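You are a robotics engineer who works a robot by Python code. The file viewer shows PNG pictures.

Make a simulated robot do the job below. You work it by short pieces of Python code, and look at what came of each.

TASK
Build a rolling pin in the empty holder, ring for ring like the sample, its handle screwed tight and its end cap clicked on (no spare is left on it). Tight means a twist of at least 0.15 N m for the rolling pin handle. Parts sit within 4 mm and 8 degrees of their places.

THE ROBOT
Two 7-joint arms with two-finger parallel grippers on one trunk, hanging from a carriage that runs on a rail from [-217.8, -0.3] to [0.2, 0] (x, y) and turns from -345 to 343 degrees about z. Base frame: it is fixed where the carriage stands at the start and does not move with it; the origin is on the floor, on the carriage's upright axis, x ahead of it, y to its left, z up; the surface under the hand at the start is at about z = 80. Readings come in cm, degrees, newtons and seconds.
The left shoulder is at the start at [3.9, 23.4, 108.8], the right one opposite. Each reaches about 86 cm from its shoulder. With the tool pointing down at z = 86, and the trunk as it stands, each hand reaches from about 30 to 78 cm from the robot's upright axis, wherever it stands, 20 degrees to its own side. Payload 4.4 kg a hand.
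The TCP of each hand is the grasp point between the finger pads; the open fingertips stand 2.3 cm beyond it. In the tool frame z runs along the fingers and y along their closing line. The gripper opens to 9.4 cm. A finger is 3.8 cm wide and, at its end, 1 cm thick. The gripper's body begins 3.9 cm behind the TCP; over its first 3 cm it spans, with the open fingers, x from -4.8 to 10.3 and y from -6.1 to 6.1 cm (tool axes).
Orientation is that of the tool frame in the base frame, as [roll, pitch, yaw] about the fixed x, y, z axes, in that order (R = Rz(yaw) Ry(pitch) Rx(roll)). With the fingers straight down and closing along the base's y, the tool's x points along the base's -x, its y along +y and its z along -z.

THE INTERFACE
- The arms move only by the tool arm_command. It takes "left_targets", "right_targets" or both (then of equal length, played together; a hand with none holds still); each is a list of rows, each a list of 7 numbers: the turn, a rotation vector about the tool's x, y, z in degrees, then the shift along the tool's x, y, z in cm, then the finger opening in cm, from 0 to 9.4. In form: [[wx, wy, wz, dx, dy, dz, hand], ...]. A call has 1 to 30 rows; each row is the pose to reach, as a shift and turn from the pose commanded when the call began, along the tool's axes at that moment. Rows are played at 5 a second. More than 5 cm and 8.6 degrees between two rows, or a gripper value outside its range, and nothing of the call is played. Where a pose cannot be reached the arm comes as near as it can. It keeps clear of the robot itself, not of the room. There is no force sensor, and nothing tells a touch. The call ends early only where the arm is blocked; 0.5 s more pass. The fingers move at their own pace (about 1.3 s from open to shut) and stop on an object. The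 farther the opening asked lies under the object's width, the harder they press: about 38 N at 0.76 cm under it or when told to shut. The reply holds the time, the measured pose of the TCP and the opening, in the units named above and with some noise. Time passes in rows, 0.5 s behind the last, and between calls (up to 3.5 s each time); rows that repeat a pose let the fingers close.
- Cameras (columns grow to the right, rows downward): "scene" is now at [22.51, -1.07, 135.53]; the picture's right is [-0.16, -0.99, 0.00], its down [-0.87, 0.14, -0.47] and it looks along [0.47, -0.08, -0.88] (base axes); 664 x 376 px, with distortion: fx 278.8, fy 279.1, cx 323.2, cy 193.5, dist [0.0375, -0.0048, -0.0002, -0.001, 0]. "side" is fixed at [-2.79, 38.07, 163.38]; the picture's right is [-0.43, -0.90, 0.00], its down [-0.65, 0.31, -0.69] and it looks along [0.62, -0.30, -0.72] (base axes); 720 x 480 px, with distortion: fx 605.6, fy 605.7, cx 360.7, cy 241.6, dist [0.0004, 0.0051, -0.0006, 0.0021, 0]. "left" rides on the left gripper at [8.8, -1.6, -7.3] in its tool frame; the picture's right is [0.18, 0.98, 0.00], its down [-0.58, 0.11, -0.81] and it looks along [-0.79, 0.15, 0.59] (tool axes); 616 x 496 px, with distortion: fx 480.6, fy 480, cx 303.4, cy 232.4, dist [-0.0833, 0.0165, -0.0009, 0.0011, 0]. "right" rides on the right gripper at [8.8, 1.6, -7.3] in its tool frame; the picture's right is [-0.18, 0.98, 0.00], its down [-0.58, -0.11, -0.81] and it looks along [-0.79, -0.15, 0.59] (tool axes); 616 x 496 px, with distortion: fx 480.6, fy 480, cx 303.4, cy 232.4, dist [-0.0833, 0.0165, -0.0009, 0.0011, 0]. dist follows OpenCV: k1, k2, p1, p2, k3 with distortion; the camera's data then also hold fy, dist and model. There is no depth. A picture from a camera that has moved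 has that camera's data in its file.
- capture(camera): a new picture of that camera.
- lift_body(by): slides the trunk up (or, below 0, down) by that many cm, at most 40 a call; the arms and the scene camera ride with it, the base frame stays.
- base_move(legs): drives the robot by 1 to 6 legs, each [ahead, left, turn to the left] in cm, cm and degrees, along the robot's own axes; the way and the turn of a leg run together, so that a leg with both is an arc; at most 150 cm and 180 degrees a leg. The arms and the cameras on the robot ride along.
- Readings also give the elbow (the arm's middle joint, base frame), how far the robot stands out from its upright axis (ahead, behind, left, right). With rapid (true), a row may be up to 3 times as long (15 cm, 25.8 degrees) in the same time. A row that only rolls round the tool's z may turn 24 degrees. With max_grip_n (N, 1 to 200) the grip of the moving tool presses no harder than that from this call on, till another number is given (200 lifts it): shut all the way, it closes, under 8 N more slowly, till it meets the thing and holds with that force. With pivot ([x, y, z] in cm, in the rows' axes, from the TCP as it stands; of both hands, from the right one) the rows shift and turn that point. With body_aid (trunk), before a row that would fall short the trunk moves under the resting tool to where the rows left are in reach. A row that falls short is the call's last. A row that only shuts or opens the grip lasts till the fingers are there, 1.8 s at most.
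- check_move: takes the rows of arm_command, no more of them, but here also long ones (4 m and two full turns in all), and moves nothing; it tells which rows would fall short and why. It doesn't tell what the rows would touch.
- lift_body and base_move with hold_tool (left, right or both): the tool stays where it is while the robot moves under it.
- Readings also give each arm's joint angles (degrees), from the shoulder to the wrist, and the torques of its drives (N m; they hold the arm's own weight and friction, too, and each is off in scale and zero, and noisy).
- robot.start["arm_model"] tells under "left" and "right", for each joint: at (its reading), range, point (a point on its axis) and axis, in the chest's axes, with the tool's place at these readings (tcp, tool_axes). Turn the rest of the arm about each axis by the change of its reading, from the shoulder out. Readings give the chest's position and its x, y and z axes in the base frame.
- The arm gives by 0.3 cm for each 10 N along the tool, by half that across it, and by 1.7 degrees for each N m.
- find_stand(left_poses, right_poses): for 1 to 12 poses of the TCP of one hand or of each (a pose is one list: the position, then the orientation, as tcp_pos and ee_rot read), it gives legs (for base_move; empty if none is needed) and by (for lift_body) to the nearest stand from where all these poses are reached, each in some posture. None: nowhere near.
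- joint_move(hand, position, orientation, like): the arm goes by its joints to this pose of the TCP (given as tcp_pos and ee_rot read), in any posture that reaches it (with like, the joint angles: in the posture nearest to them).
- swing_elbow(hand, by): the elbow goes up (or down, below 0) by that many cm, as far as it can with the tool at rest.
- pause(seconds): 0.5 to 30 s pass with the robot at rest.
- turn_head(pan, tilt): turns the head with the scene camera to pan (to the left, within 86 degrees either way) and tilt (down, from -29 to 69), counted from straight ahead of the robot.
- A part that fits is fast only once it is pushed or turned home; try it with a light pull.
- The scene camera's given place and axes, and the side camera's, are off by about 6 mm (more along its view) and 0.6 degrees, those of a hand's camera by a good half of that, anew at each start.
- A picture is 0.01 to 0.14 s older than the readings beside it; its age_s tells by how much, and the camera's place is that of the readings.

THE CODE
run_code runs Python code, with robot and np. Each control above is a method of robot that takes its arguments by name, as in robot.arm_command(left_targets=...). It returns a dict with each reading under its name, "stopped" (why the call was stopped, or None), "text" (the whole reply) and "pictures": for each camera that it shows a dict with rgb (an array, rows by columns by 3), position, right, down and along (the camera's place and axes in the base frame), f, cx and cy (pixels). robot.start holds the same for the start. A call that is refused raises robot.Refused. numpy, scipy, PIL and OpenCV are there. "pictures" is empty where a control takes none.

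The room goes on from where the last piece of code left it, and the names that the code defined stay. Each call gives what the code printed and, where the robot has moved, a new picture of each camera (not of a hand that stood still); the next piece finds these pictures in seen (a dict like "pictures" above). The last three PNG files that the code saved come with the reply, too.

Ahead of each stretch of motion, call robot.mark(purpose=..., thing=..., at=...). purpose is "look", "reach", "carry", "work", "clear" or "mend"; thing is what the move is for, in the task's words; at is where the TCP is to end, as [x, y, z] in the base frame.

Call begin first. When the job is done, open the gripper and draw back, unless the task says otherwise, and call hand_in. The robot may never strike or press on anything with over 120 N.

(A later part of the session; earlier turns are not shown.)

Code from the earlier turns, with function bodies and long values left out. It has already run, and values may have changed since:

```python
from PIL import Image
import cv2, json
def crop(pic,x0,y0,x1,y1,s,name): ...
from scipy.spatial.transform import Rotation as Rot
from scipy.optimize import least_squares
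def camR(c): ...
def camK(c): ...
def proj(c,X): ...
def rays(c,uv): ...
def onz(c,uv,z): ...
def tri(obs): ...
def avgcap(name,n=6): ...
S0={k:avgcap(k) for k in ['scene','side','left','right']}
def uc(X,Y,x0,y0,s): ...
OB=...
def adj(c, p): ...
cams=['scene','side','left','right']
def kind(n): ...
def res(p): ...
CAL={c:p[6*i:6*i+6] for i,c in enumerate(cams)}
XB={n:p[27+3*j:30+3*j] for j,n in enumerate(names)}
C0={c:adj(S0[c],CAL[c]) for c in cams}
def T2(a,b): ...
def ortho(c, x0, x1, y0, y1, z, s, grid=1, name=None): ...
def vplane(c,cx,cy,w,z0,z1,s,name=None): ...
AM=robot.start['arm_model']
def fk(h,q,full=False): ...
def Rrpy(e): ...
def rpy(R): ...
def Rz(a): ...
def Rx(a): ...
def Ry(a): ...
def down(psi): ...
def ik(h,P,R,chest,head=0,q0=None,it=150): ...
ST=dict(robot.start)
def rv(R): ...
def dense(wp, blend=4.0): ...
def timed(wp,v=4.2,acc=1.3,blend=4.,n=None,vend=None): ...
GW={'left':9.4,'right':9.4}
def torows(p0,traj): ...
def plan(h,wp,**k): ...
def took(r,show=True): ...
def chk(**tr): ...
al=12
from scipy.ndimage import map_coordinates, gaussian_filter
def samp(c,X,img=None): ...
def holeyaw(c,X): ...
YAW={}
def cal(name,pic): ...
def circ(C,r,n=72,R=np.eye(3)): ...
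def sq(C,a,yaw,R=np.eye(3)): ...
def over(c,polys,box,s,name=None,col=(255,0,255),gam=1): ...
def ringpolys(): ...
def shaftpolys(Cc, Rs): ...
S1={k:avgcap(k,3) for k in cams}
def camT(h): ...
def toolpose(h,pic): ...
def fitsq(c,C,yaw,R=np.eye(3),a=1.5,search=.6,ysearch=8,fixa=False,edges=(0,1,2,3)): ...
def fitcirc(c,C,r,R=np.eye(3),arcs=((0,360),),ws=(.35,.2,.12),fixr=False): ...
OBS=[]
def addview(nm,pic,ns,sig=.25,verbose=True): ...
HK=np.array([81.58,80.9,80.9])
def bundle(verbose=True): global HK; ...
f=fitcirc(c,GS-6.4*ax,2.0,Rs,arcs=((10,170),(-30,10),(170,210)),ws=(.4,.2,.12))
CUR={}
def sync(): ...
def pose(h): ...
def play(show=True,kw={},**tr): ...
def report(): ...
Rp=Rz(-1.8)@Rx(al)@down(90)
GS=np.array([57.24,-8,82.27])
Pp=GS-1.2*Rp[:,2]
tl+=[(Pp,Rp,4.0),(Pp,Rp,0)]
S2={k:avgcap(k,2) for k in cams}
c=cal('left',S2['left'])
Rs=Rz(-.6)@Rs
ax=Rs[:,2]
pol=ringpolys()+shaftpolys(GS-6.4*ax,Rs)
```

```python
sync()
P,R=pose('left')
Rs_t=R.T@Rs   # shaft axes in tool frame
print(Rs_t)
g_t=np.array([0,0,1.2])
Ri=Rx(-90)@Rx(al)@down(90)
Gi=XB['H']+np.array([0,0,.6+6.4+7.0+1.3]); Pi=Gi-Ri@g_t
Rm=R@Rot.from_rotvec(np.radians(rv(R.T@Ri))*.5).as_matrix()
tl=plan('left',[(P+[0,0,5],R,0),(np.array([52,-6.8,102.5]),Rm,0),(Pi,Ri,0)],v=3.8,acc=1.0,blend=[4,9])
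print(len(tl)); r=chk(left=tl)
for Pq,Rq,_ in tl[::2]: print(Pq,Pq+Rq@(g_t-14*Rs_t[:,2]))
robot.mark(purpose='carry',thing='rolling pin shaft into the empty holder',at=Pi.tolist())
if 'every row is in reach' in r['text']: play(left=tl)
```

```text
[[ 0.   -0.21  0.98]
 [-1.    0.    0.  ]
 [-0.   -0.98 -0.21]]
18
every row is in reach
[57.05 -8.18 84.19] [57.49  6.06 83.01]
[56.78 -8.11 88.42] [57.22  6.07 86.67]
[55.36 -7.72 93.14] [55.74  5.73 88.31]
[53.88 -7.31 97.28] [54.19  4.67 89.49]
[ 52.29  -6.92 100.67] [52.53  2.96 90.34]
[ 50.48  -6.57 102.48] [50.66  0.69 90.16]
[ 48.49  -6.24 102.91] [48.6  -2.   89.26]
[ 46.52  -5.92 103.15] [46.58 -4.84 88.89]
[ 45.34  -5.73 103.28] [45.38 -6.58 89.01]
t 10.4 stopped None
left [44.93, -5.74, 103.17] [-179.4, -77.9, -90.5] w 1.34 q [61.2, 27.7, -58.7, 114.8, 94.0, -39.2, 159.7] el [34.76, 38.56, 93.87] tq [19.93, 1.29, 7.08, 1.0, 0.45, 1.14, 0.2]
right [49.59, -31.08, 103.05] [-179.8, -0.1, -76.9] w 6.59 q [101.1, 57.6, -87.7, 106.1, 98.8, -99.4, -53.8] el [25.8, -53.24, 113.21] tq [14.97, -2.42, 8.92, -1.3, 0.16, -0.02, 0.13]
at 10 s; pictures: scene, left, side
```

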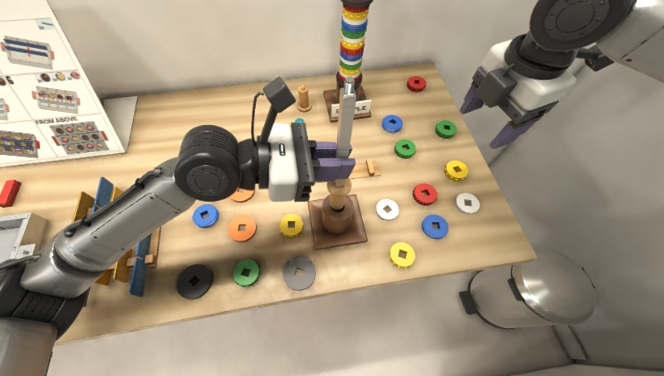

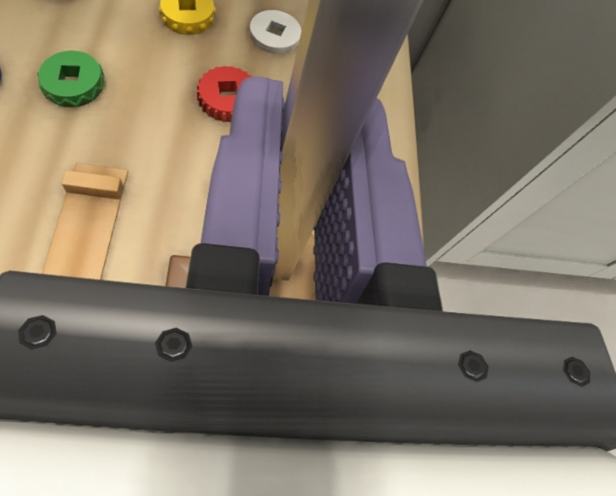

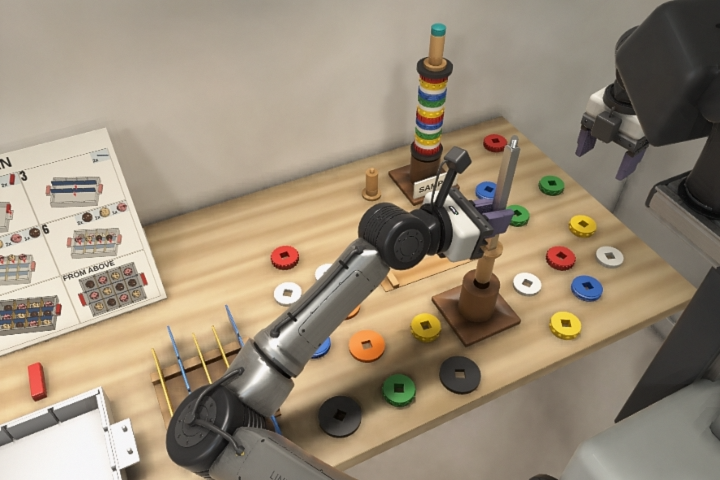

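```python
report(); sync()
S3={k:avgcap(k,4) for k in cams}
P,R=pose('left')
Rs=R@Rs_t; Gs=P+R@g_t; Cc=Gs-6.4*Rs[:,2]; print(Gs,Rs[:,2],Cc-7.6*Rs[:,2],XB['H'])
pol=[circ(XB['H'],3.0),circ(XB['H'],1.3)]+shaftpolys(Cc,Rs)+[circ(Cc-k*Rs[:,2],1.2,R=Rs) for k in (3,)]
a=over(cal('right',S3['right']),pol,(290,200,410,340),7)
b=over(cal('scene',S3['scene']),pol,(310,75,370,238),6)
c=over(cal('side',S3['side']),pol,(455,130,530,310),5)
H_=max(x.shape[0] for x in (a,b,c)); Image.fromarray(np.hstack([np.pad(x,((0,H_-x.shape[0]),(0,0),(0,0))) for x in (a,b,c)])).save('a.png')
crop(S1['side'],130,290,310,480,5,'b.png'); crop(S0['scene'],40,170,180,320,6,'c.png')
```

```text
left at [ 44.99  -5.85 103.19] [-179.71  -78.05  -90.29] off [-0.14 -0.15 -0.12] [-0.05 -0.06 -0.01]
right at [ 49.35 -30.98 103.04] [-179.76   -0.07  -76.87] off [-0.02  0.   -0.01] [ 0.01  0.01 -0.01]
[ 44.99  -7.02 102.94] [-0.  0.  1.] [45.04 -7.04 88.94] [45.13 -6.87 87.76]
at 10 s; pictures: a.png, b.png, c.png
```

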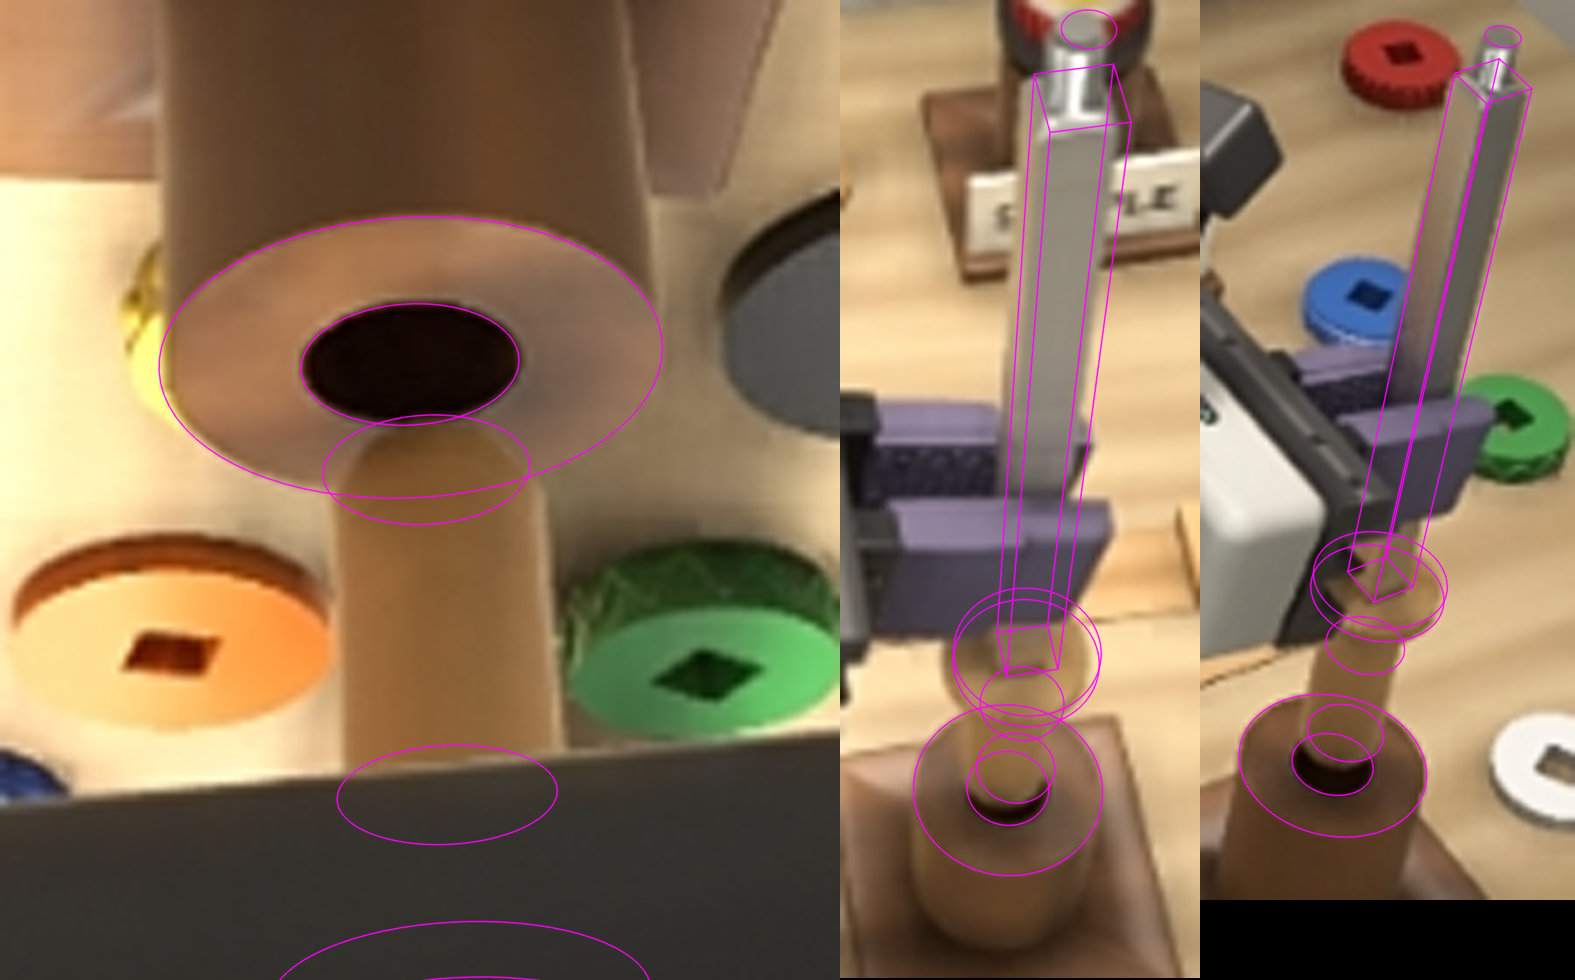

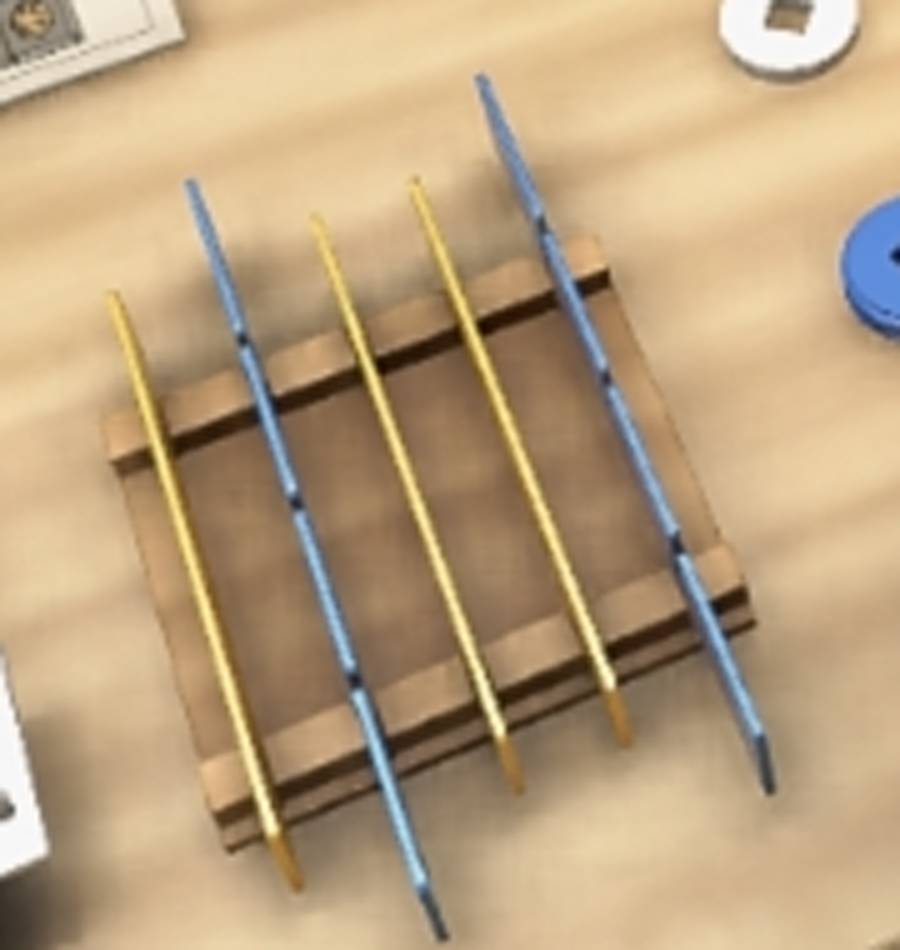

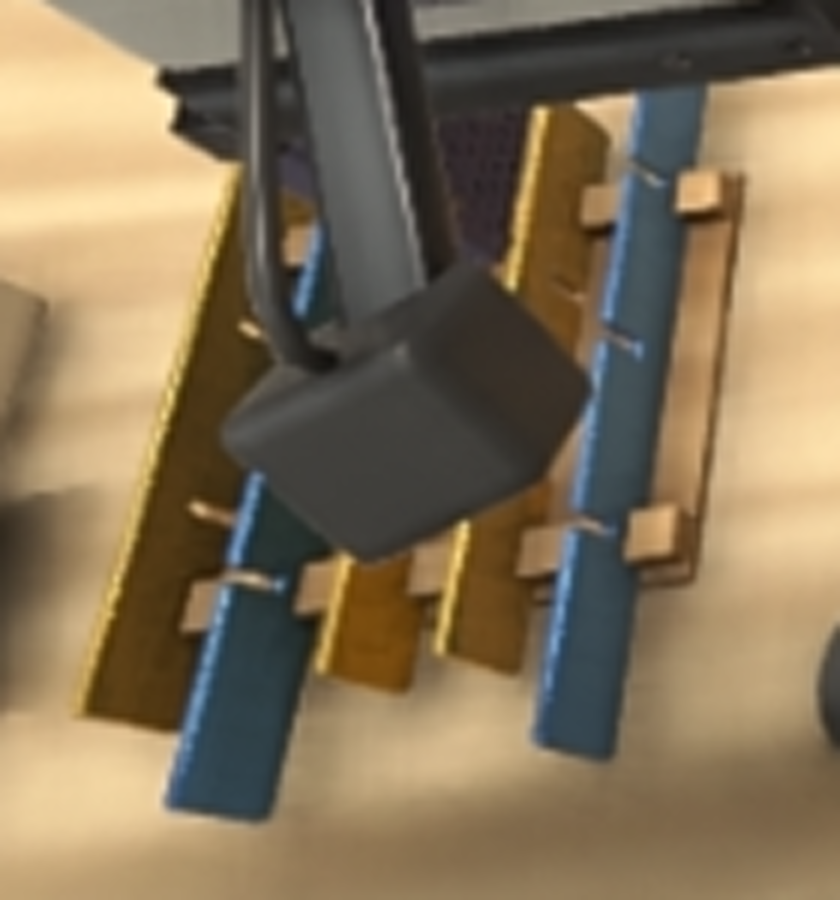

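```python
def edgeoff(c,E,N,w):
    im=c['rgb'].astype(float); s=np.linspace(-w,w,41)
    I=samp(c,E[:,None]+N[:,None]*s[None,:,None],im); Y=I@[.3,.59,.11]
    G=gaussian_filter(np.linalg.norm(np.diff(I,axis=1),axis=-1)+2*abs(np.diff(Y,axis=1)),(0,1.5)); mx=G.max(1)
    G=np.clip(G-.6*mx[:,None],0,None); sm=(s[1:]+s[:-1])/2
    return (G*sm).sum(1)/(G.sum(1)+1e-9),mx
def strip(c,A,z,k0,k1,w=2.5,s=40):
    # picture straightened along the axis through A
    n=np.cross(A-c['position'],z); n/=np.linalg.norm(n)
    ks=np.linspace(k1,k0,int((k1-k0)*s)); ts=np.linspace(-w,w,int(2*w*s)+1)
    X=A+ks[:,None,None]*z+ts[None,:,None]*n
    uv=proj(c,X.reshape(-1,3)).reshape(len(ks),len(ts),2).astype(np.float32)
    im=cv2.remap(c['rgb'],uv[...,0],uv[...,1],cv2.INTER_CUBIC)
    im[::4,int(w*s)]=(255,0,255)
    for k in np.arange(np.ceil(k0),k1):
        r=int((k1-k)*s); cv2.line(im,(0,r),(6,r),(255,0,255),1); cv2.putText(im,'%g'%k,(8,r+4),0,.35,(255,0,255),1)
    return im,n
ims=[]
for nm in ['right','scene','side']:
    c=cal(nm,S3[nm]); im,n=strip(c,Cc,Rs[:,2],-14,23,3.5,36); ims.append(im); print(nm,n)
    for k0,k1,r in [(-7,-4.5,1.2),(10,17,None)]:
        if nm=='right' and r is None: continue
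        if r is None: r=.68*(abs(n@Rs[:,0])+abs(n@Rs[:,1]))
        ks=np.linspace(k0,k1,12); o=[]
        for sg in (1,-1):
            E=Cc+ks[:,None]*Rs[:,2]+sg*r*n; d,m=edgeoff(c,E,np.tile(n,(12,1)),.6); o.append(np.median(d)); 
        print('  ',k0,k1,np.round(o,3),'centre',round(np.mean(o),3))
Image.fromarray(np.hstack(ims)).save('a.png')
print(tri([(cal('side',S1['side']),uc(761,735,130,290,5)),(C0['scene'],uc(536,738,40,170,6))]))
print(tri([(cal('side',S1['side']),uc(423,887,130,290,5)),(C0['scene'],uc(168,803,40,170,6))]))
q0=ST['left_joint angles']; ch=np.array(ST['chest position'])
for dz in [0,-4,-8.3]:
    q,e,m,el=ik('left',P+[0,0,dz],R,ch,0,q0,20); print(dz,q,el)
```

```text
right [0.99 0.15 0.  ]
   -7 -4.5 [-0.11 -0.14] centre -0.126
scene [-0.27 -0.96  0.  ]
   -7 -4.5 [-0.47 -0.31] centre -0.388
   10 17 [-0.17 -0.22] centre -0.196
side [-0.69 -0.73 -0.  ]
   -7 -4.5 [-0.14 -0.25] centre -0.198
   10 17 [-0.08 -0.14] centre -0.11
(array([36.35, 31.31, 84.18]), [array([-0.3, -0.4]), array([0.2, 0.4])])
(array([36.32, 40.98, 84.1 ]), [array([-0.3, -0.4]), array([0.2, 0.3])])
0 [ 61.27  27.49 -58.66 114.52  94.13 -39.2  159.67] [34.87 38.35 93.77]
-4 [ 56.94  27.88 -59.98 113.68  94.05 -37.65 154.44] [33.54 38.56 91.47]
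-8.3 [ 52.4   28.   -61.13 111.94  94.85 -36.26 147.87] [32.01 38.6  89.14]
at 10 s; pictures: a.png
```

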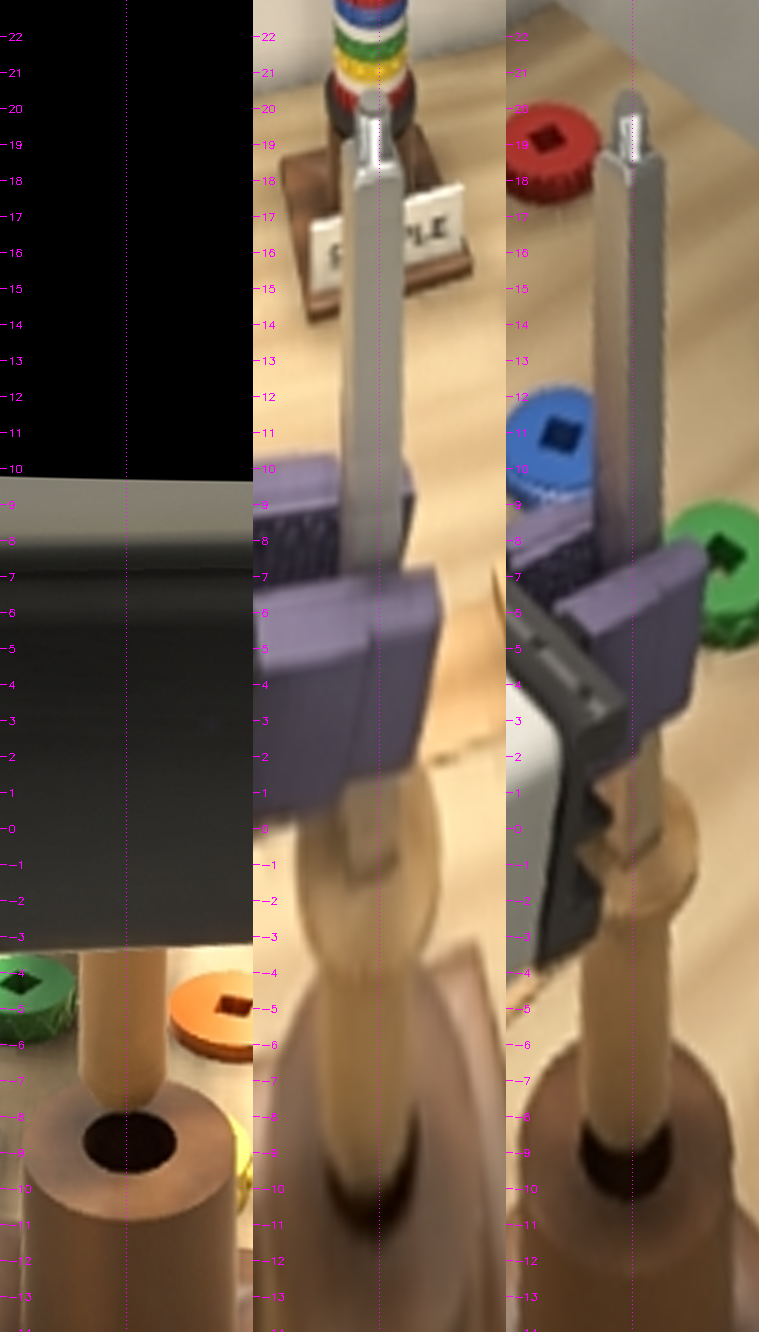

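```python
def swing(h,P,R,ch,q0,zel,head=0,it=200):
    Pc=Rz(-head)@(np.array(P)-ch); Rc=Rz(-head)@R; q=np.array(q0,float)
    for k in range(it):
        p,r,pts,axs=fk(h,q,True)
        e=np.r_[Pc-p,20*Rot.from_matrix(Rc@r.T).as_rotvec(),zel-ch[2]-pts[3][2]]
        Je=np.cross(axs,pts[3]-pts)[:,2]*(np.arange(7)<3)
        J=np.vstack([np.cross(axs,p-pts).T,20*axs.T,Je])
        dq=J.T@np.linalg.solve(J@J.T+.5*np.eye(7),e); dq*=min(1,.1/max(1e-9,abs(dq).max())); q=q+np.degrees(dq)
    return q,np.linalg.norm(e),Rz(head)@pts[3]+ch
for dz in [0,-4,-8.3]:
    for ze in [94,97,100]:
        print(dz,ze,swing('left',P+[0,0,dz],R,ch,q0,ze))
for lz in [10,15]:
    for dz in [0,-8.3]:
        q,e,m,el=ik('left',P+[0,0,dz],R,ch+[0,0,lz],0,q0,20); print('lift',lz,dz,q,el)
for yw in [-15,15,30]:
    q,e,m,el=ik('left',P+[0,0,-8.3],Rz(yw)@R,ch,0,q0,20); print('yaw',yw,q,el)
```

```text
0 94 (array([ 61.69,  27.71, -59.21, 114.52,  94.43, -38.7 , 159.61]), np.float64(1.587739159409817e-14), array([34.93, 38.47, 94.  ]))
0 97 (array([ 67.26,  30.22, -66.22, 114.52,  98.61, -32.55, 158.4 ]), np.float64(8.452916423366191e-15), array([35.54, 39.81, 97.  ]))
0 100 (array([ 72.97,  32.03, -73.28, 114.52, 103.66, -26.76, 156.1 ]), np.float64(1.7204308462010506e-14), array([ 36.02,  40.76, 100.  ]))
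-4 94 (array([ 61.76,  30.03, -66.08, 113.68,  97.64, -32.33, 153.49]), np.float64(2.2562479422841508e-14), array([34.3, 39.7, 94. ]))
-4 97 (array([ 67.58,  31.87, -73.32, 113.68, 102.71, -26.4 , 151.32]), np.float64(1.724684696310931e-14), array([35.08, 40.67, 97.  ]))
-4 100 (array([ 73.5 ,  33.03, -80.59, 113.68, 109.45, -20.82, 147.31]), np.float64(1.0357047023341693e-14), array([ 35.74,  41.26, 100.  ]))
-8.3 94 (array([ 62.06,  31.53, -73.39, 111.94, 103.2 , -26.09, 144.76]), np.float64(1.5880049408953248e-14), array([33.88, 40.46, 94.  ]))
-8.3 97 (array([ 68.13,  32.7 , -80.94, 111.93, 110.53, -20.37, 140.37]), np.float64(2.2221637349497788e-14), array([34.86, 41.07, 97.  ]))
-8.3 100 (array([ 74.23,  33.17, -88.46, 111.93, 121.75, -15.14, 131.96]), np.float64(2.155699363121801e-14), array([ 35.71,  41.31, 100.  ]))
lift 10 0 [ 50.65  27.96 -61.51 111.01  95.44 -35.8  145.01] [31.4  38.57 98.27]
lift 10 -8.3 [ 42.42  26.83 -62.38 104.56 100.27 -34.72 129.23] [28.34 37.86 94.29]
lift 15 0 [ 45.7   27.51 -62.34 107.5   98.08 -34.8  135.8 ] [ 29.58  38.27 100.85]
lift 15 -8.3 [ 37.64  25.24 -61.81  99.16 104.07 -35.44 118.79] [26.46 36.91 97.05]
yaw -15 [ 52.23  23.81 -57.14 103.25 113.63 -51.88 127.73] [32.84 36.15 88.61]
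yaw 15 [ 39.79  22.2  -49.12 119.33  60.89 -43.84 172.  ] [28.24 35.43 82.92]
yaw 30 [ 22.84   4.58 -33.21 124.9   36.79 -62.06 172.  ] [20.84 24.73 75.4 ]
at 10 s; pictures: none, as the robot has not moved
```

```python
robot.mark(purpose='carry',thing='rolling pin shaft into the empty holder (elbow up, clear of the rack)',at=[45.2,-6.0,95.0])
P0,R0=pose('left')
hb_t=R0.T@(np.array([44.87,-6.63,88.94])-P0)   # handle's end in the tool frame
r=took(robot.swing_elbow(hand='left',by=7))
sync(); P,R=pose('left'); print(P-P0,rv(R@R0.T))
R1=Rx(-.45)@R0
tgt=np.array([45.13,-6.87,88.2]); P1=tgt-R1@hb_t
play(left=plan('left',[(P1,R1,0)],acc=.5))
```

```text
t 11.5 stopped None
left [44.82, -5.77, 103.13] [-180.0, -77.9, -89.9] w 1.34 q [73.3, 32.3, -73.9, 114.8, 103.6, -26.3, 156.4] el [35.97, 40.96, 100.38] tq [20.25, 1.0, 8.46, 0.06, 0.24, 1.01, 0.08]
right [49.6, -31.07, 103.04] [-179.8, -0.1, -76.9] w 6.59 q [101.1, 57.6, -87.7, 106.1, 98.8, -99.3, -53.8] el [25.8, -53.24, 113.21] tq [15.07, -1.62, 9.11, -1.29, 0.22, -0.08, 0.11]
[ 0.03  0.08 -0.01] [0.06 0.11 0.03]
t 12.3 stopped None
left [45.24, -6.07, 102.43] [179.7, -78.4, -89.5] w 1.34 q [71.9, 31.8, -73.4, 113.8, 104.2, -26.4, 154.4] el [35.85, 40.57, 99.54] tq [21.11, 0.85, 8.01, 1.06, 0.42, 1.02, 0.1]
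right [49.6, -31.07, 103.05] [-179.8, -0.1, -76.9] w 6.59 q [101.1, 57.6, -87.7, 106.1, 98.8, -99.4, -53.8] el [25.8, -53.24, 113.21] tq [15.01, -2.39, 8.97, -1.4, 0.16, -0.01, 0.12]
at 12 s; pictures: scene, left, side
```

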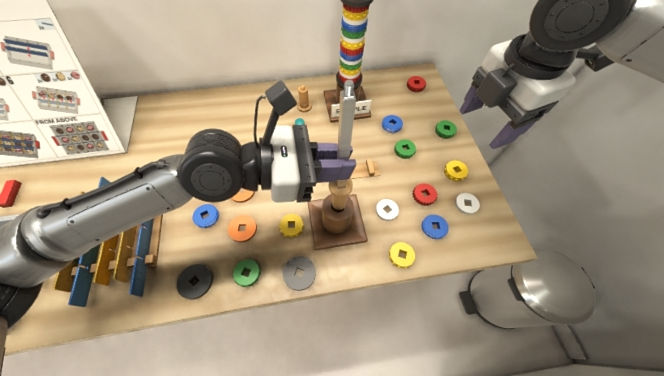

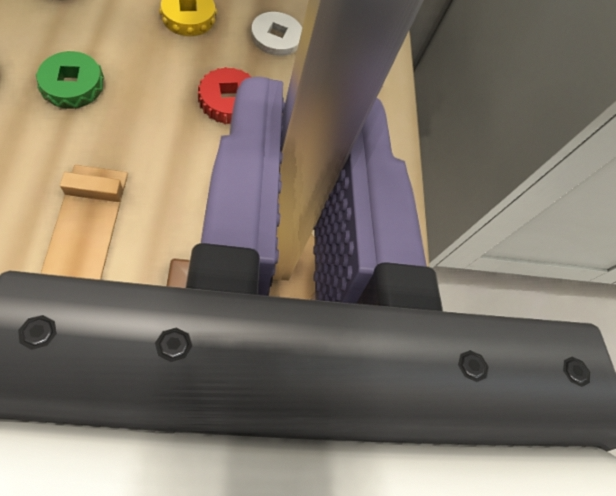

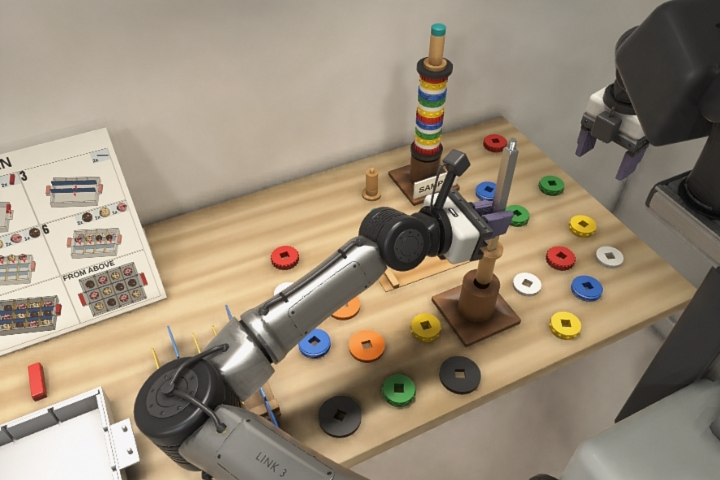

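```python
report(); sync()
S4={k:avgcap(k,4) for k in cams}
P,R=pose('left'); print(P+R@hb_t)
A=XB['H']+[0,0,8.0]; Z=np.array([0,0,1.])
ims=[]
for nm in ['right','scene','side']:
    c=cal(nm,S4[nm]); im,n=strip(c,A,Z,-14,23,3.5,36); ims.append(im); print(nm,n)
    for k0,k1,r in [(-6.5,-4.5,1.2),(10,17,None)]:
        if nm=='right' and r is None: continue
        if r is None: r=.68*(abs(n[0])+abs(n[1]))
        ks=np.linspace(k0,k1,12); o=[]
        for sg in (1,-1):
            E=A+ks[:,None]*Z+sg*r*n; d,m=edgeoff(c,E,np.tile(n,(12,1)),.5); o.append(np.median(d)); 
        print('  ',k0,k1,np.round(o,3),'centre',round(np.mean(o),3))
Image.fromarray(np.hstack(ims)).save('a.png')
```

```text
left at [ 45.35  -5.96 102.51] [179.64 -78.33 -89.59] off [0.1  0.02 0.07] [0.17 0.13 0.06]
right at [ 49.36 -30.97 103.03] [-179.76   -0.08  -76.87] off [0.   0.   0.01] [ 0.01 -0.02 -0.01]
[45.2  -6.81 88.26]
right [ 0.99  0.15 -0.  ]
   -6.5 -4.5 [-0.07 -0.15] centre -0.111
scene [-0.27 -0.96  0.  ]
   -6.5 -4.5 [0.15 0.07] centre 0.111
   10 17 [0.06 0.04] centre 0.05
side [-0.68 -0.73  0.  ]
   -6.5 -4.5 [0.21 0.09] centre 0.148
   10 17 [0.07 0.01] centre 0.041
at 12 s; pictures: a.png
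```

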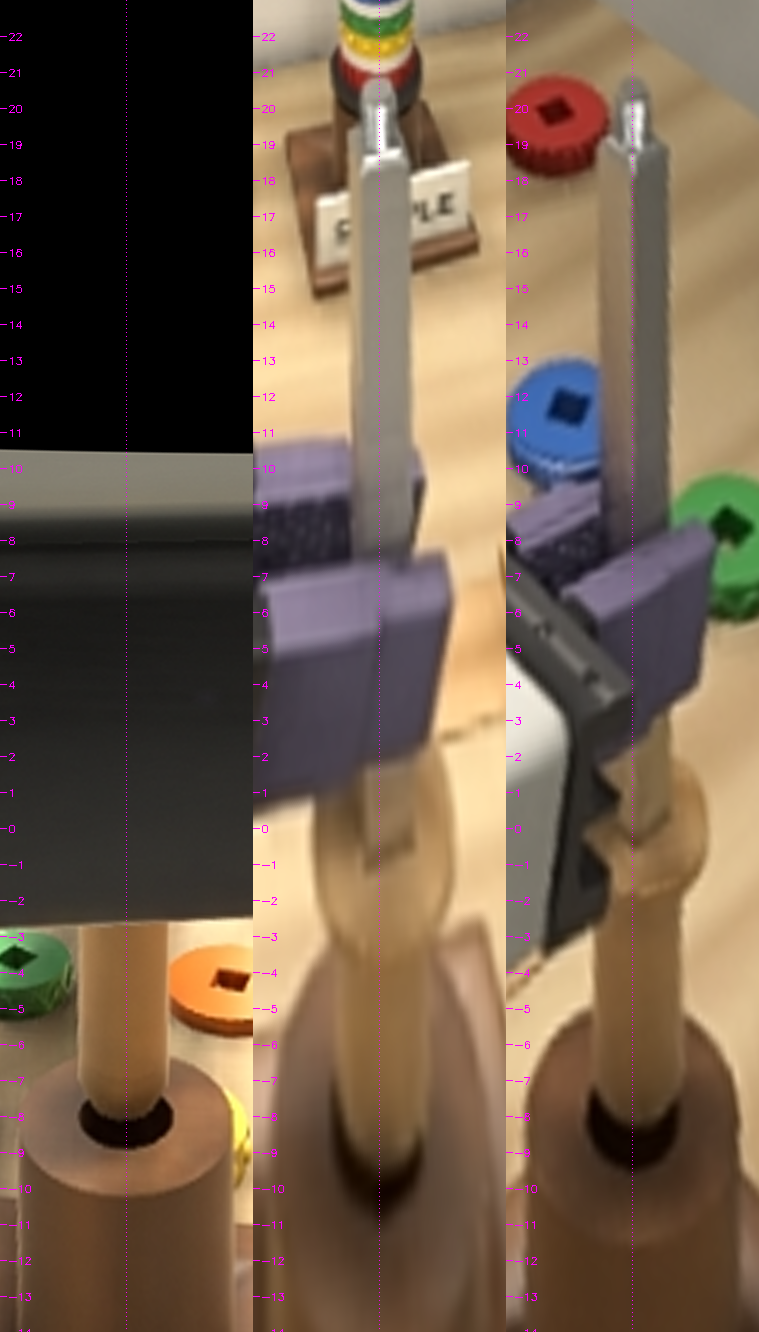

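```python
P,R=pose('left')
d=np.array([.07,.08,0])
zs=[.2,.6,1.1,1.8,2.7,3.8,4.9,5.9,6.6,7.05,7.3]
r=play(left=[(P+d-[0,0,z],R,0) for z in zs])
```

```text
t 14.8 stopped None
left [45.29, -5.82, 95.2] [179.8, -78.2, -89.9] w 1.34 q [63.4, 31.5, -74.3, 111.3, 105.5, -25.4, 143.4] el [34.29, 40.18, 94.68] tq [20.98, 1.49, 7.76, 1.48, -0.04, 1.17, 0.07]
right [49.56, -31.08, 103.05] [-179.8, -0.1, -76.9] w 6.59 q [101.2, 57.6, -87.7, 106.0, 98.9, -99.5, -53.8] el [25.8, -53.24, 113.21] tq [15.03, -2.86, 9.03, -1.38, 0.16, 0.01, 0.1]
at 15 s; pictures: scene, left, side
```

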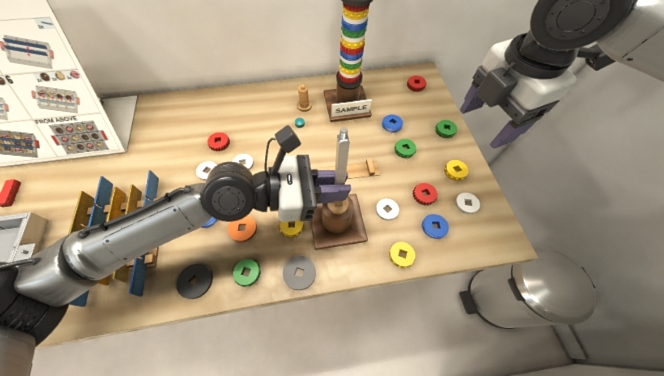

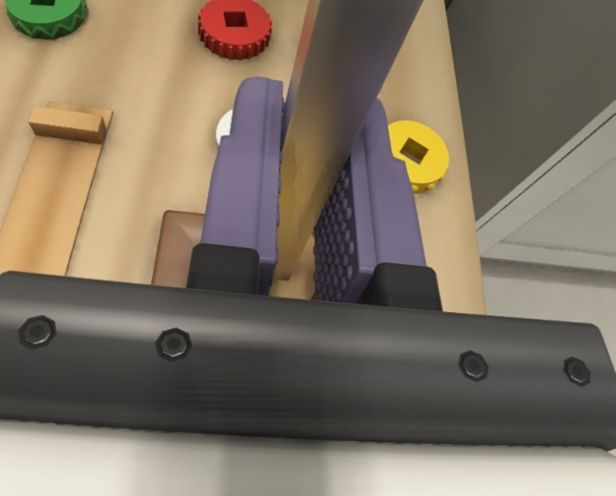

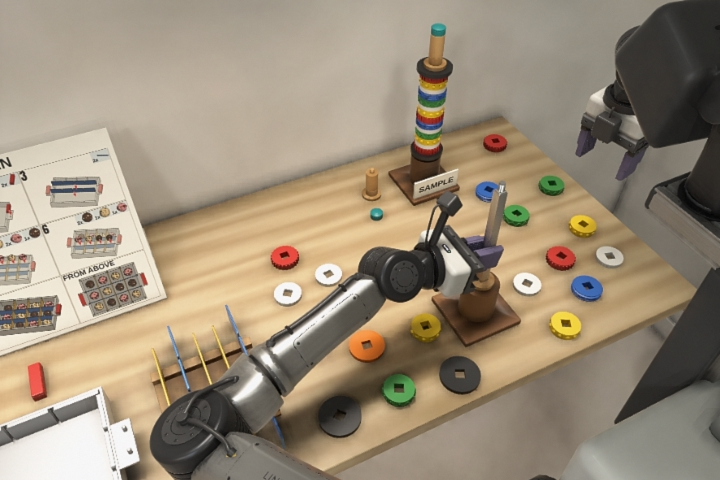

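```python
report(); sync()
S5={k:avgcap(k,3) for k in cams}
over(cal('right',S5['right']),[circ(XB['H'],3.0),circ(XB['H'],2),circ(XB['H']+[0,0,.6],2)],(280,150,420,320),7,'a.png')
crop(S5['right'],280,150,420,320,7,'b.png')
P,R=pose('left'); q0=ST['left_joint angles']
for n,psi in [('D1',-28),('D1',-118),('D1',62),('D2',40.5),('D2',-49.5)]:
    print(n,psi,ik('left',XB[n]+[0,0,1.8],down(psi),ch))
for psi in [0,-90]: print(psi,ik('left',[45.1,-6.9,113],down(psi),ch))
```

```text
left at [45.2  -5.82 95.34] [179.44 -78.34 -89.49] off [-0.23  0.06  0.13] [-0.01  0.04 -0.1 ]
right at [ 49.31 -30.97 103.03] [-179.78   -0.08  -76.87] off [-0.04 -0.    0.  ] [-0.    0.02  0.  ]
D1 -28 (array([  84.19,   21.32, -102.38,  122.27,   77.54,  -80.78,   74.55]), np.float64(2.4818992835923864e-14), np.float64(21.7321000683105), array([ 39.62,  34.2 , 104.59]))
D1 -118 (array([  84.22,   21.32, -102.41,  122.28,   77.55,  -80.75,  -15.44]), np.float64(1.448905919401773e-14), np.float64(21.718663041931265), array([ 39.62,  34.2 , 104.61]))
D1 62 (array([ 71.54,  22.54, -89.31, 122.27,  72.14, -93.63, 161.06]), np.float64(1.667064885491417e-14), np.float64(10.939855738270353), array([37.84, 34.9 , 97.61]))
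D2 40.5 (array([ 75.89,  55.88, -93.32, 130.88,  74.12, -83.96, 116.58]), np.float64(9.431174617876439e-15), np.float64(13.124060649856318), array([ 26.72,  52.68, 102.98]))
D2 -49.5 (array([ 77.23,  55.82, -94.9 , 130.89,  74.35, -83.14,  26.82]), np.float64(1.5243483630274548e-14), np.float64(13.112075208456758), array([ 26.85,  52.67, 103.43]))
0 (array([119.45,   6.58, -94.18,  87.31, 119.23, -90.9 ,  79.87]), np.float64(2.4560533683137988e-14), np.float64(24.10408360148503), array([ 36.69,  24.63, 127.17]))
-90 (array([119.37,   6.6 , -94.07,  87.33, 119.15, -90.97, -10.07]), np.float64(2.0315616070744853e-14), np.float64(24.025791899408603), array([ 36.71,  24.64, 127.13]))
at 15 s; pictures: a.png, b.png
```

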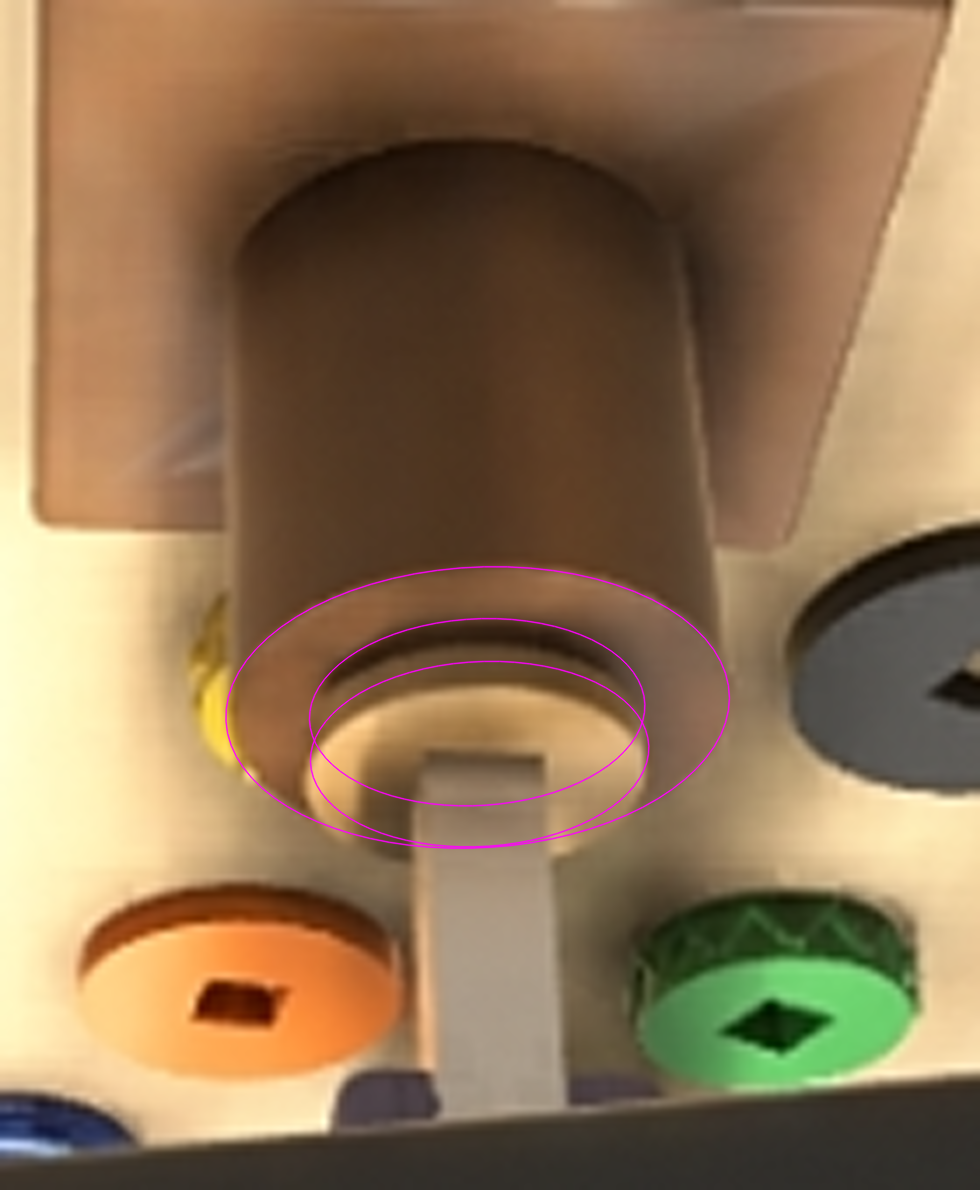

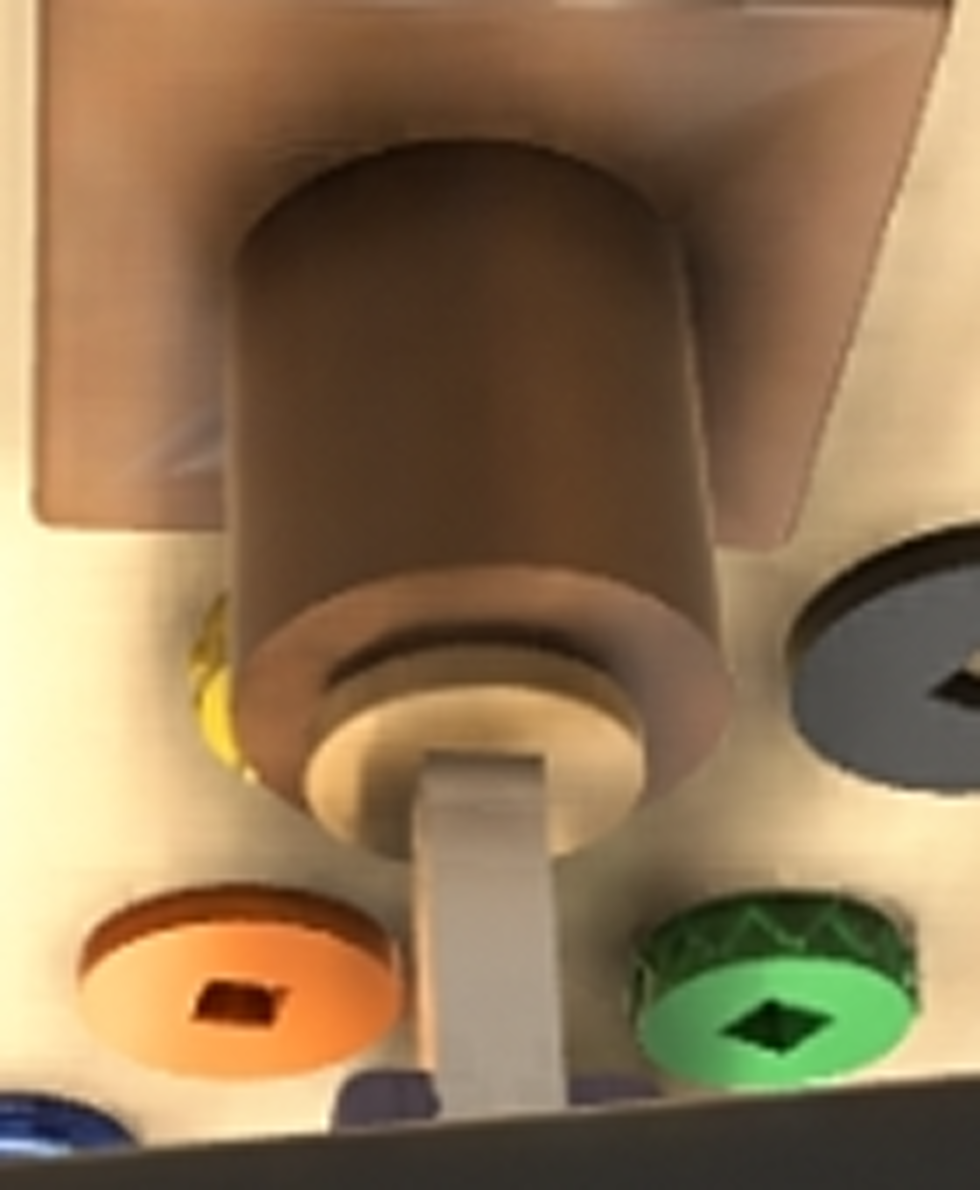

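```python
def handpts(h,w):
    s=1 if h=='right' else -1
    def box(xs,ys,zs):
        X=np.array(np.meshgrid(*[np.linspace(a,b,max(2,int(abs(b-a)/1.0)+1)) for a,b in (xs,ys,zs)])).reshape(3,-1).T; return X
    F=[box((-1.9,1.9),(sg*w/2,sg*(w/2+1.0)),(0,2.3)) for sg in (1,-1)]+[box((-1.9,1.9),(sg*w/2,sg*(w/2+1.8)),(-3.9,0)) for sg in (1,-1)]
    return {'fing':np.vstack(F),'body':box((-4.8,4.8),(-6.1,6.1),(-3.9,-11)),'cam':box((6.5,11.8),(s*1.6-2.2,s*1.6+2.2),(-5.3,-11.5))}
PIN={'top':108.6,'stack':88.4}
def obst():
    H=XB['H']
    return {'shaft':(H[0],H[1],1.0,PIN['top']),'stack':(H[0],H[1],3.15,PIN['stack']),'sample':(78.0,-15.8,3.2,107.5),'sampletop':(78,-15.8,1.3,114.6),'handle':(77.5,-4.1,2,PIN.get('handle',87.))}
def dcyl(X,o):
    r=np.hypot(X[:,0]-o[0],X[:,1]-o[1])-o[2]; z=X[:,2]-o[3]
    return np.where((r<0)&(z<0),np.maximum(r,z),np.hypot(np.maximum(r,0),np.maximum(z,0)))
def dbox(X,lo,hi): return np.linalg.norm(np.maximum(0,np.maximum(np.array(lo)-X,X-np.array(hi))),axis=1)
def clear(h,traj,q0=None,ch=None,head=None,lim=4.,ret=False):
    q=np.array(ST[h+'_joint angles'] if q0 is None else q0); ch=np.array(ST['chest position']) if ch is None else ch; head=ST['robot x, y, heading'][2] if head is None else head
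    best={}; qs=[]
    for i,(P,R,w) in enumerate(traj):
        q,e,m,el=ik(h,P,R,ch,head,q,12); qs.append((q,e,m,el))
        parts={k:(P+v@R.T,0) for k,v in handpts(h,w).items()}
        wr=P-16.2*R[:,2]; sh=Rz(head)@np.array(AM[h]['point'][1])+ch
        parts.update(wrist=(wr[None],6.2),fore=(np.linspace(wr,el,12),4.8),elbow=(el[None],8),upper=(np.linspace(el,sh,12),6))
        for k,(X,r) in parts.items():
            D={n:dcyl(X,o).min()-r for n,o in obst().items()}
            D['rack']=dbox(X,(36,29,0),(60,46,84.3)).min()-r; D['table']=dbox(X,(31,-44,0),(90,150,80)).min()-r
            for n,d in D.items():
                if d<best.get((k,n),(99,))[0]: best[(k,n)]=(round(float(d),1),i)
    print(h,len(traj),'rows; near:',{k:v for k,v in best.items() if v[0]<lim},'| ik err',round(max(x[1] for x in qs),2),'margin',round(min(x[2] for x in qs)),'end q',np.round(q),'el',el)
    if ret: return qs
P,R=pose('left')
Rg=down(-28); hov=XB['D1']+[0,0,7.5]+3.0*Rg[:,0]
Pl=P-[0,0,.33]
t0=[(Pl,R,0),(Pl,R,0),(Pl,R,4.5)]
Rm=R@Rot.from_rotvec(np.radians(rv(R.T@Rg))*.55).as_matrix()
t1=timed([(Pl,R,4.5),(Pl+[0,6,1.2],R,5),(np.array([37,5,96.]),Rm,7),(hov,Rg,7.8)],v=4.4,blend=[4,10])
clear('left',t0+t1); r=chk(left=t0+t1)
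```

```text
left 24 rows; near: {('fing', 'shaft'): (-0.9, 1), ('body', 'shaft'): (2.9, 0), ('body', 'stack'): (3.8, 0), ('cam', 'shaft'): (2.9, 2), ('elbow', 'rack'): (2.4, 2)} | ik err 0.0 margin 14 end q [ 80.  24. -89. 130.  81. -93.  78.] el [ 38.73  35.86 103.02]
every row is in reach
at 15 s; pictures: scene, side
```

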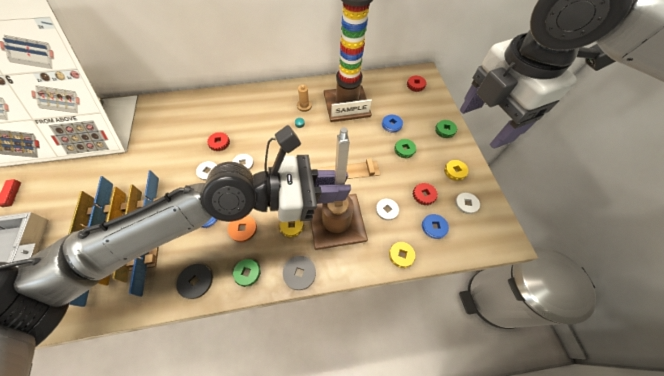

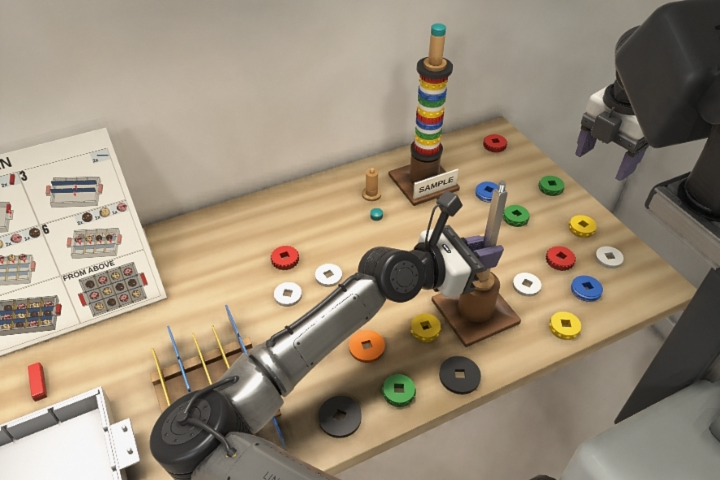

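```python
robot.mark(purpose='clear',thing='rolling pin shaft, seated in the holder',at=Pl.tolist())
play(False,left=[(Pl,R,0),(Pl,R,4.5)])
robot.mark(purpose='reach',thing='dark ring (ring 1)',at=hov.tolist())
r=play(left=t1)
```

```text
t 20.4 stopped None
left [33.0, 3.41, 88.11] [179.8, 0.3, 152.0] w 7.78 q [80.7, 23.7, -89.3, 130.0, 81.2, -93.4, 78.1] el [38.91, 35.41, 102.99] tq [18.31, 0.68, 5.71, 0.26, -0.05, -0.05, 0.03]
right [49.61, -31.08, 103.06] [-179.8, -0.1, -76.9] w 6.59 q [101.3, 57.5, -87.6, 106.0, 99.0, -99.6, -53.8] el [25.63, -53.54, 113.43] tq [14.91, -1.97, 9.04, -1.48, 0.2, 0.0, 0.07]
at 20 s; pictures: scene, left, side
```

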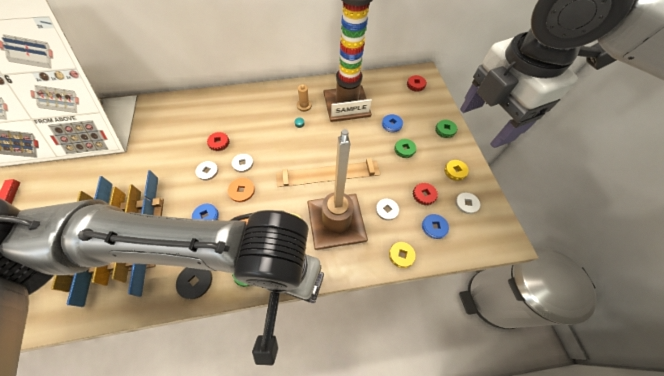

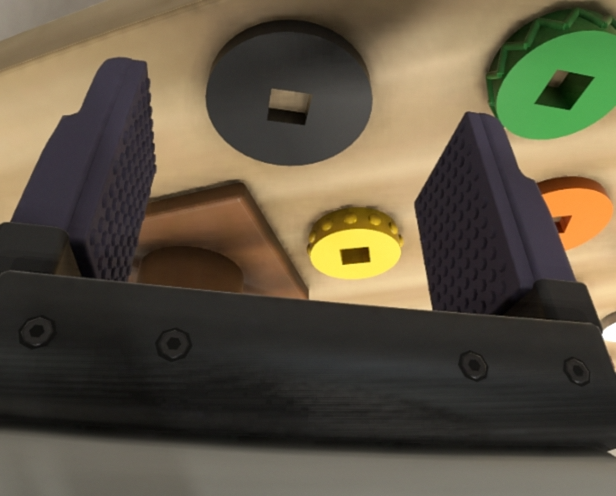

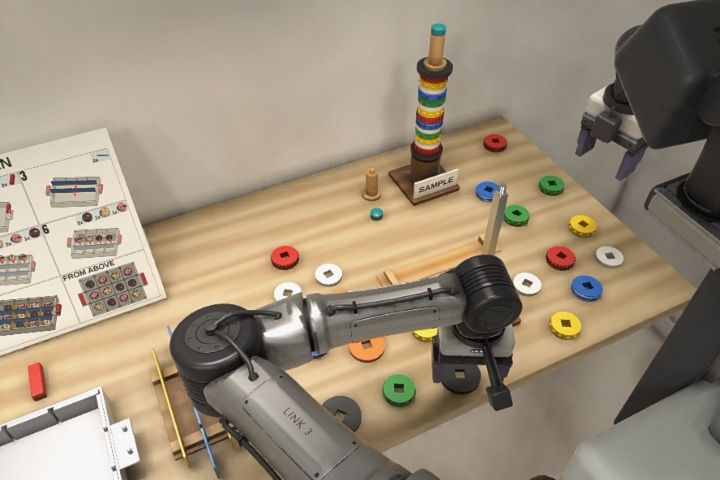

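```python
report(); sync()
S6={k:avgcap(k,3) for k in cams}
addview('left',S6['left'],['D1','G1','Y1'],.5)
addview('left',S3['left'],['G2','W4'],.4)
addview('left',S5['left'],['R2','Y2'],.4)
addview('scene',S6['scene'],['W2'])
addview('side',S6['side'],['W1'])
import inspect
ims=[]
for S,pts in [(S0,[(110,57),(500,118)]),(S6,[(146,62),(470,113)]),(S1,[(206,70),(416,104)])]:
    row=[]
    for (u,v) in pts:
        u0,v0=u-35,v-20
        im=cv2.resize(S['left']['rgb'][v0:v0+60,u0:u0+70],None,fx=7,fy=7,interpolation=cv2.INTER_CUBIC); row.append((255*(im/255.)**.6).astype(np.uint8))
    ims.append(np.vstack(row))
Image.fromarray(np.hstack(ims)).save('a.png')
```

```text
left at [33.11  3.43 88.08] [179.71   0.24 152.07] off [ 0.11 -0.27 -0.12] [ 0.14 -0.35  0.07]
right at [ 49.37 -30.98 103.04] [-179.76   -0.09  -76.86] off [ 0.05 -0.01  0.01] [-0.01 -0.02  0.01]
left D1 [ 0.09 -0.09  0.  ] {'yaw': -26.335, 'a': 1.547, 'rms': 0.022}
left G1 [ 0.14 -0.02  0.  ] {'yaw': -27.399, 'a': 1.54, 'rms': 0.003}
left Y1 [ 0.26 -0.09  0.  ] {'yaw': -7.984, 'a': 1.524, 'rms': 0.005}
left G2 [ 0.08 -0.44  0.  ] {'yaw': 6.14, 'a': 1.513, 'rms': 0.009}
left W4 [-0.03 -0.55  0.  ] {'yaw': -17.095, 'a': 1.499, 'rms': 0.01}
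left R2 [-0.08 -0.15  0.  ] {'yaw': 14.224, 'a': 1.502, 'rms': 0.011}
left Y2 [-0.18 -0.12  0.  ] {'yaw': -29.329, 'a': 1.524, 'rms': 0.005}
scene W2 [-0.04  0.06  0.  ] {'yaw': -33.916, 'a': 1.406, 'rms': 0.016}
side W1 [-0.03 -0.    0.  ] {'yaw': 7.143, 'a': 1.459, 'rms': 0.029}
at 20 s; pictures: a.png
```

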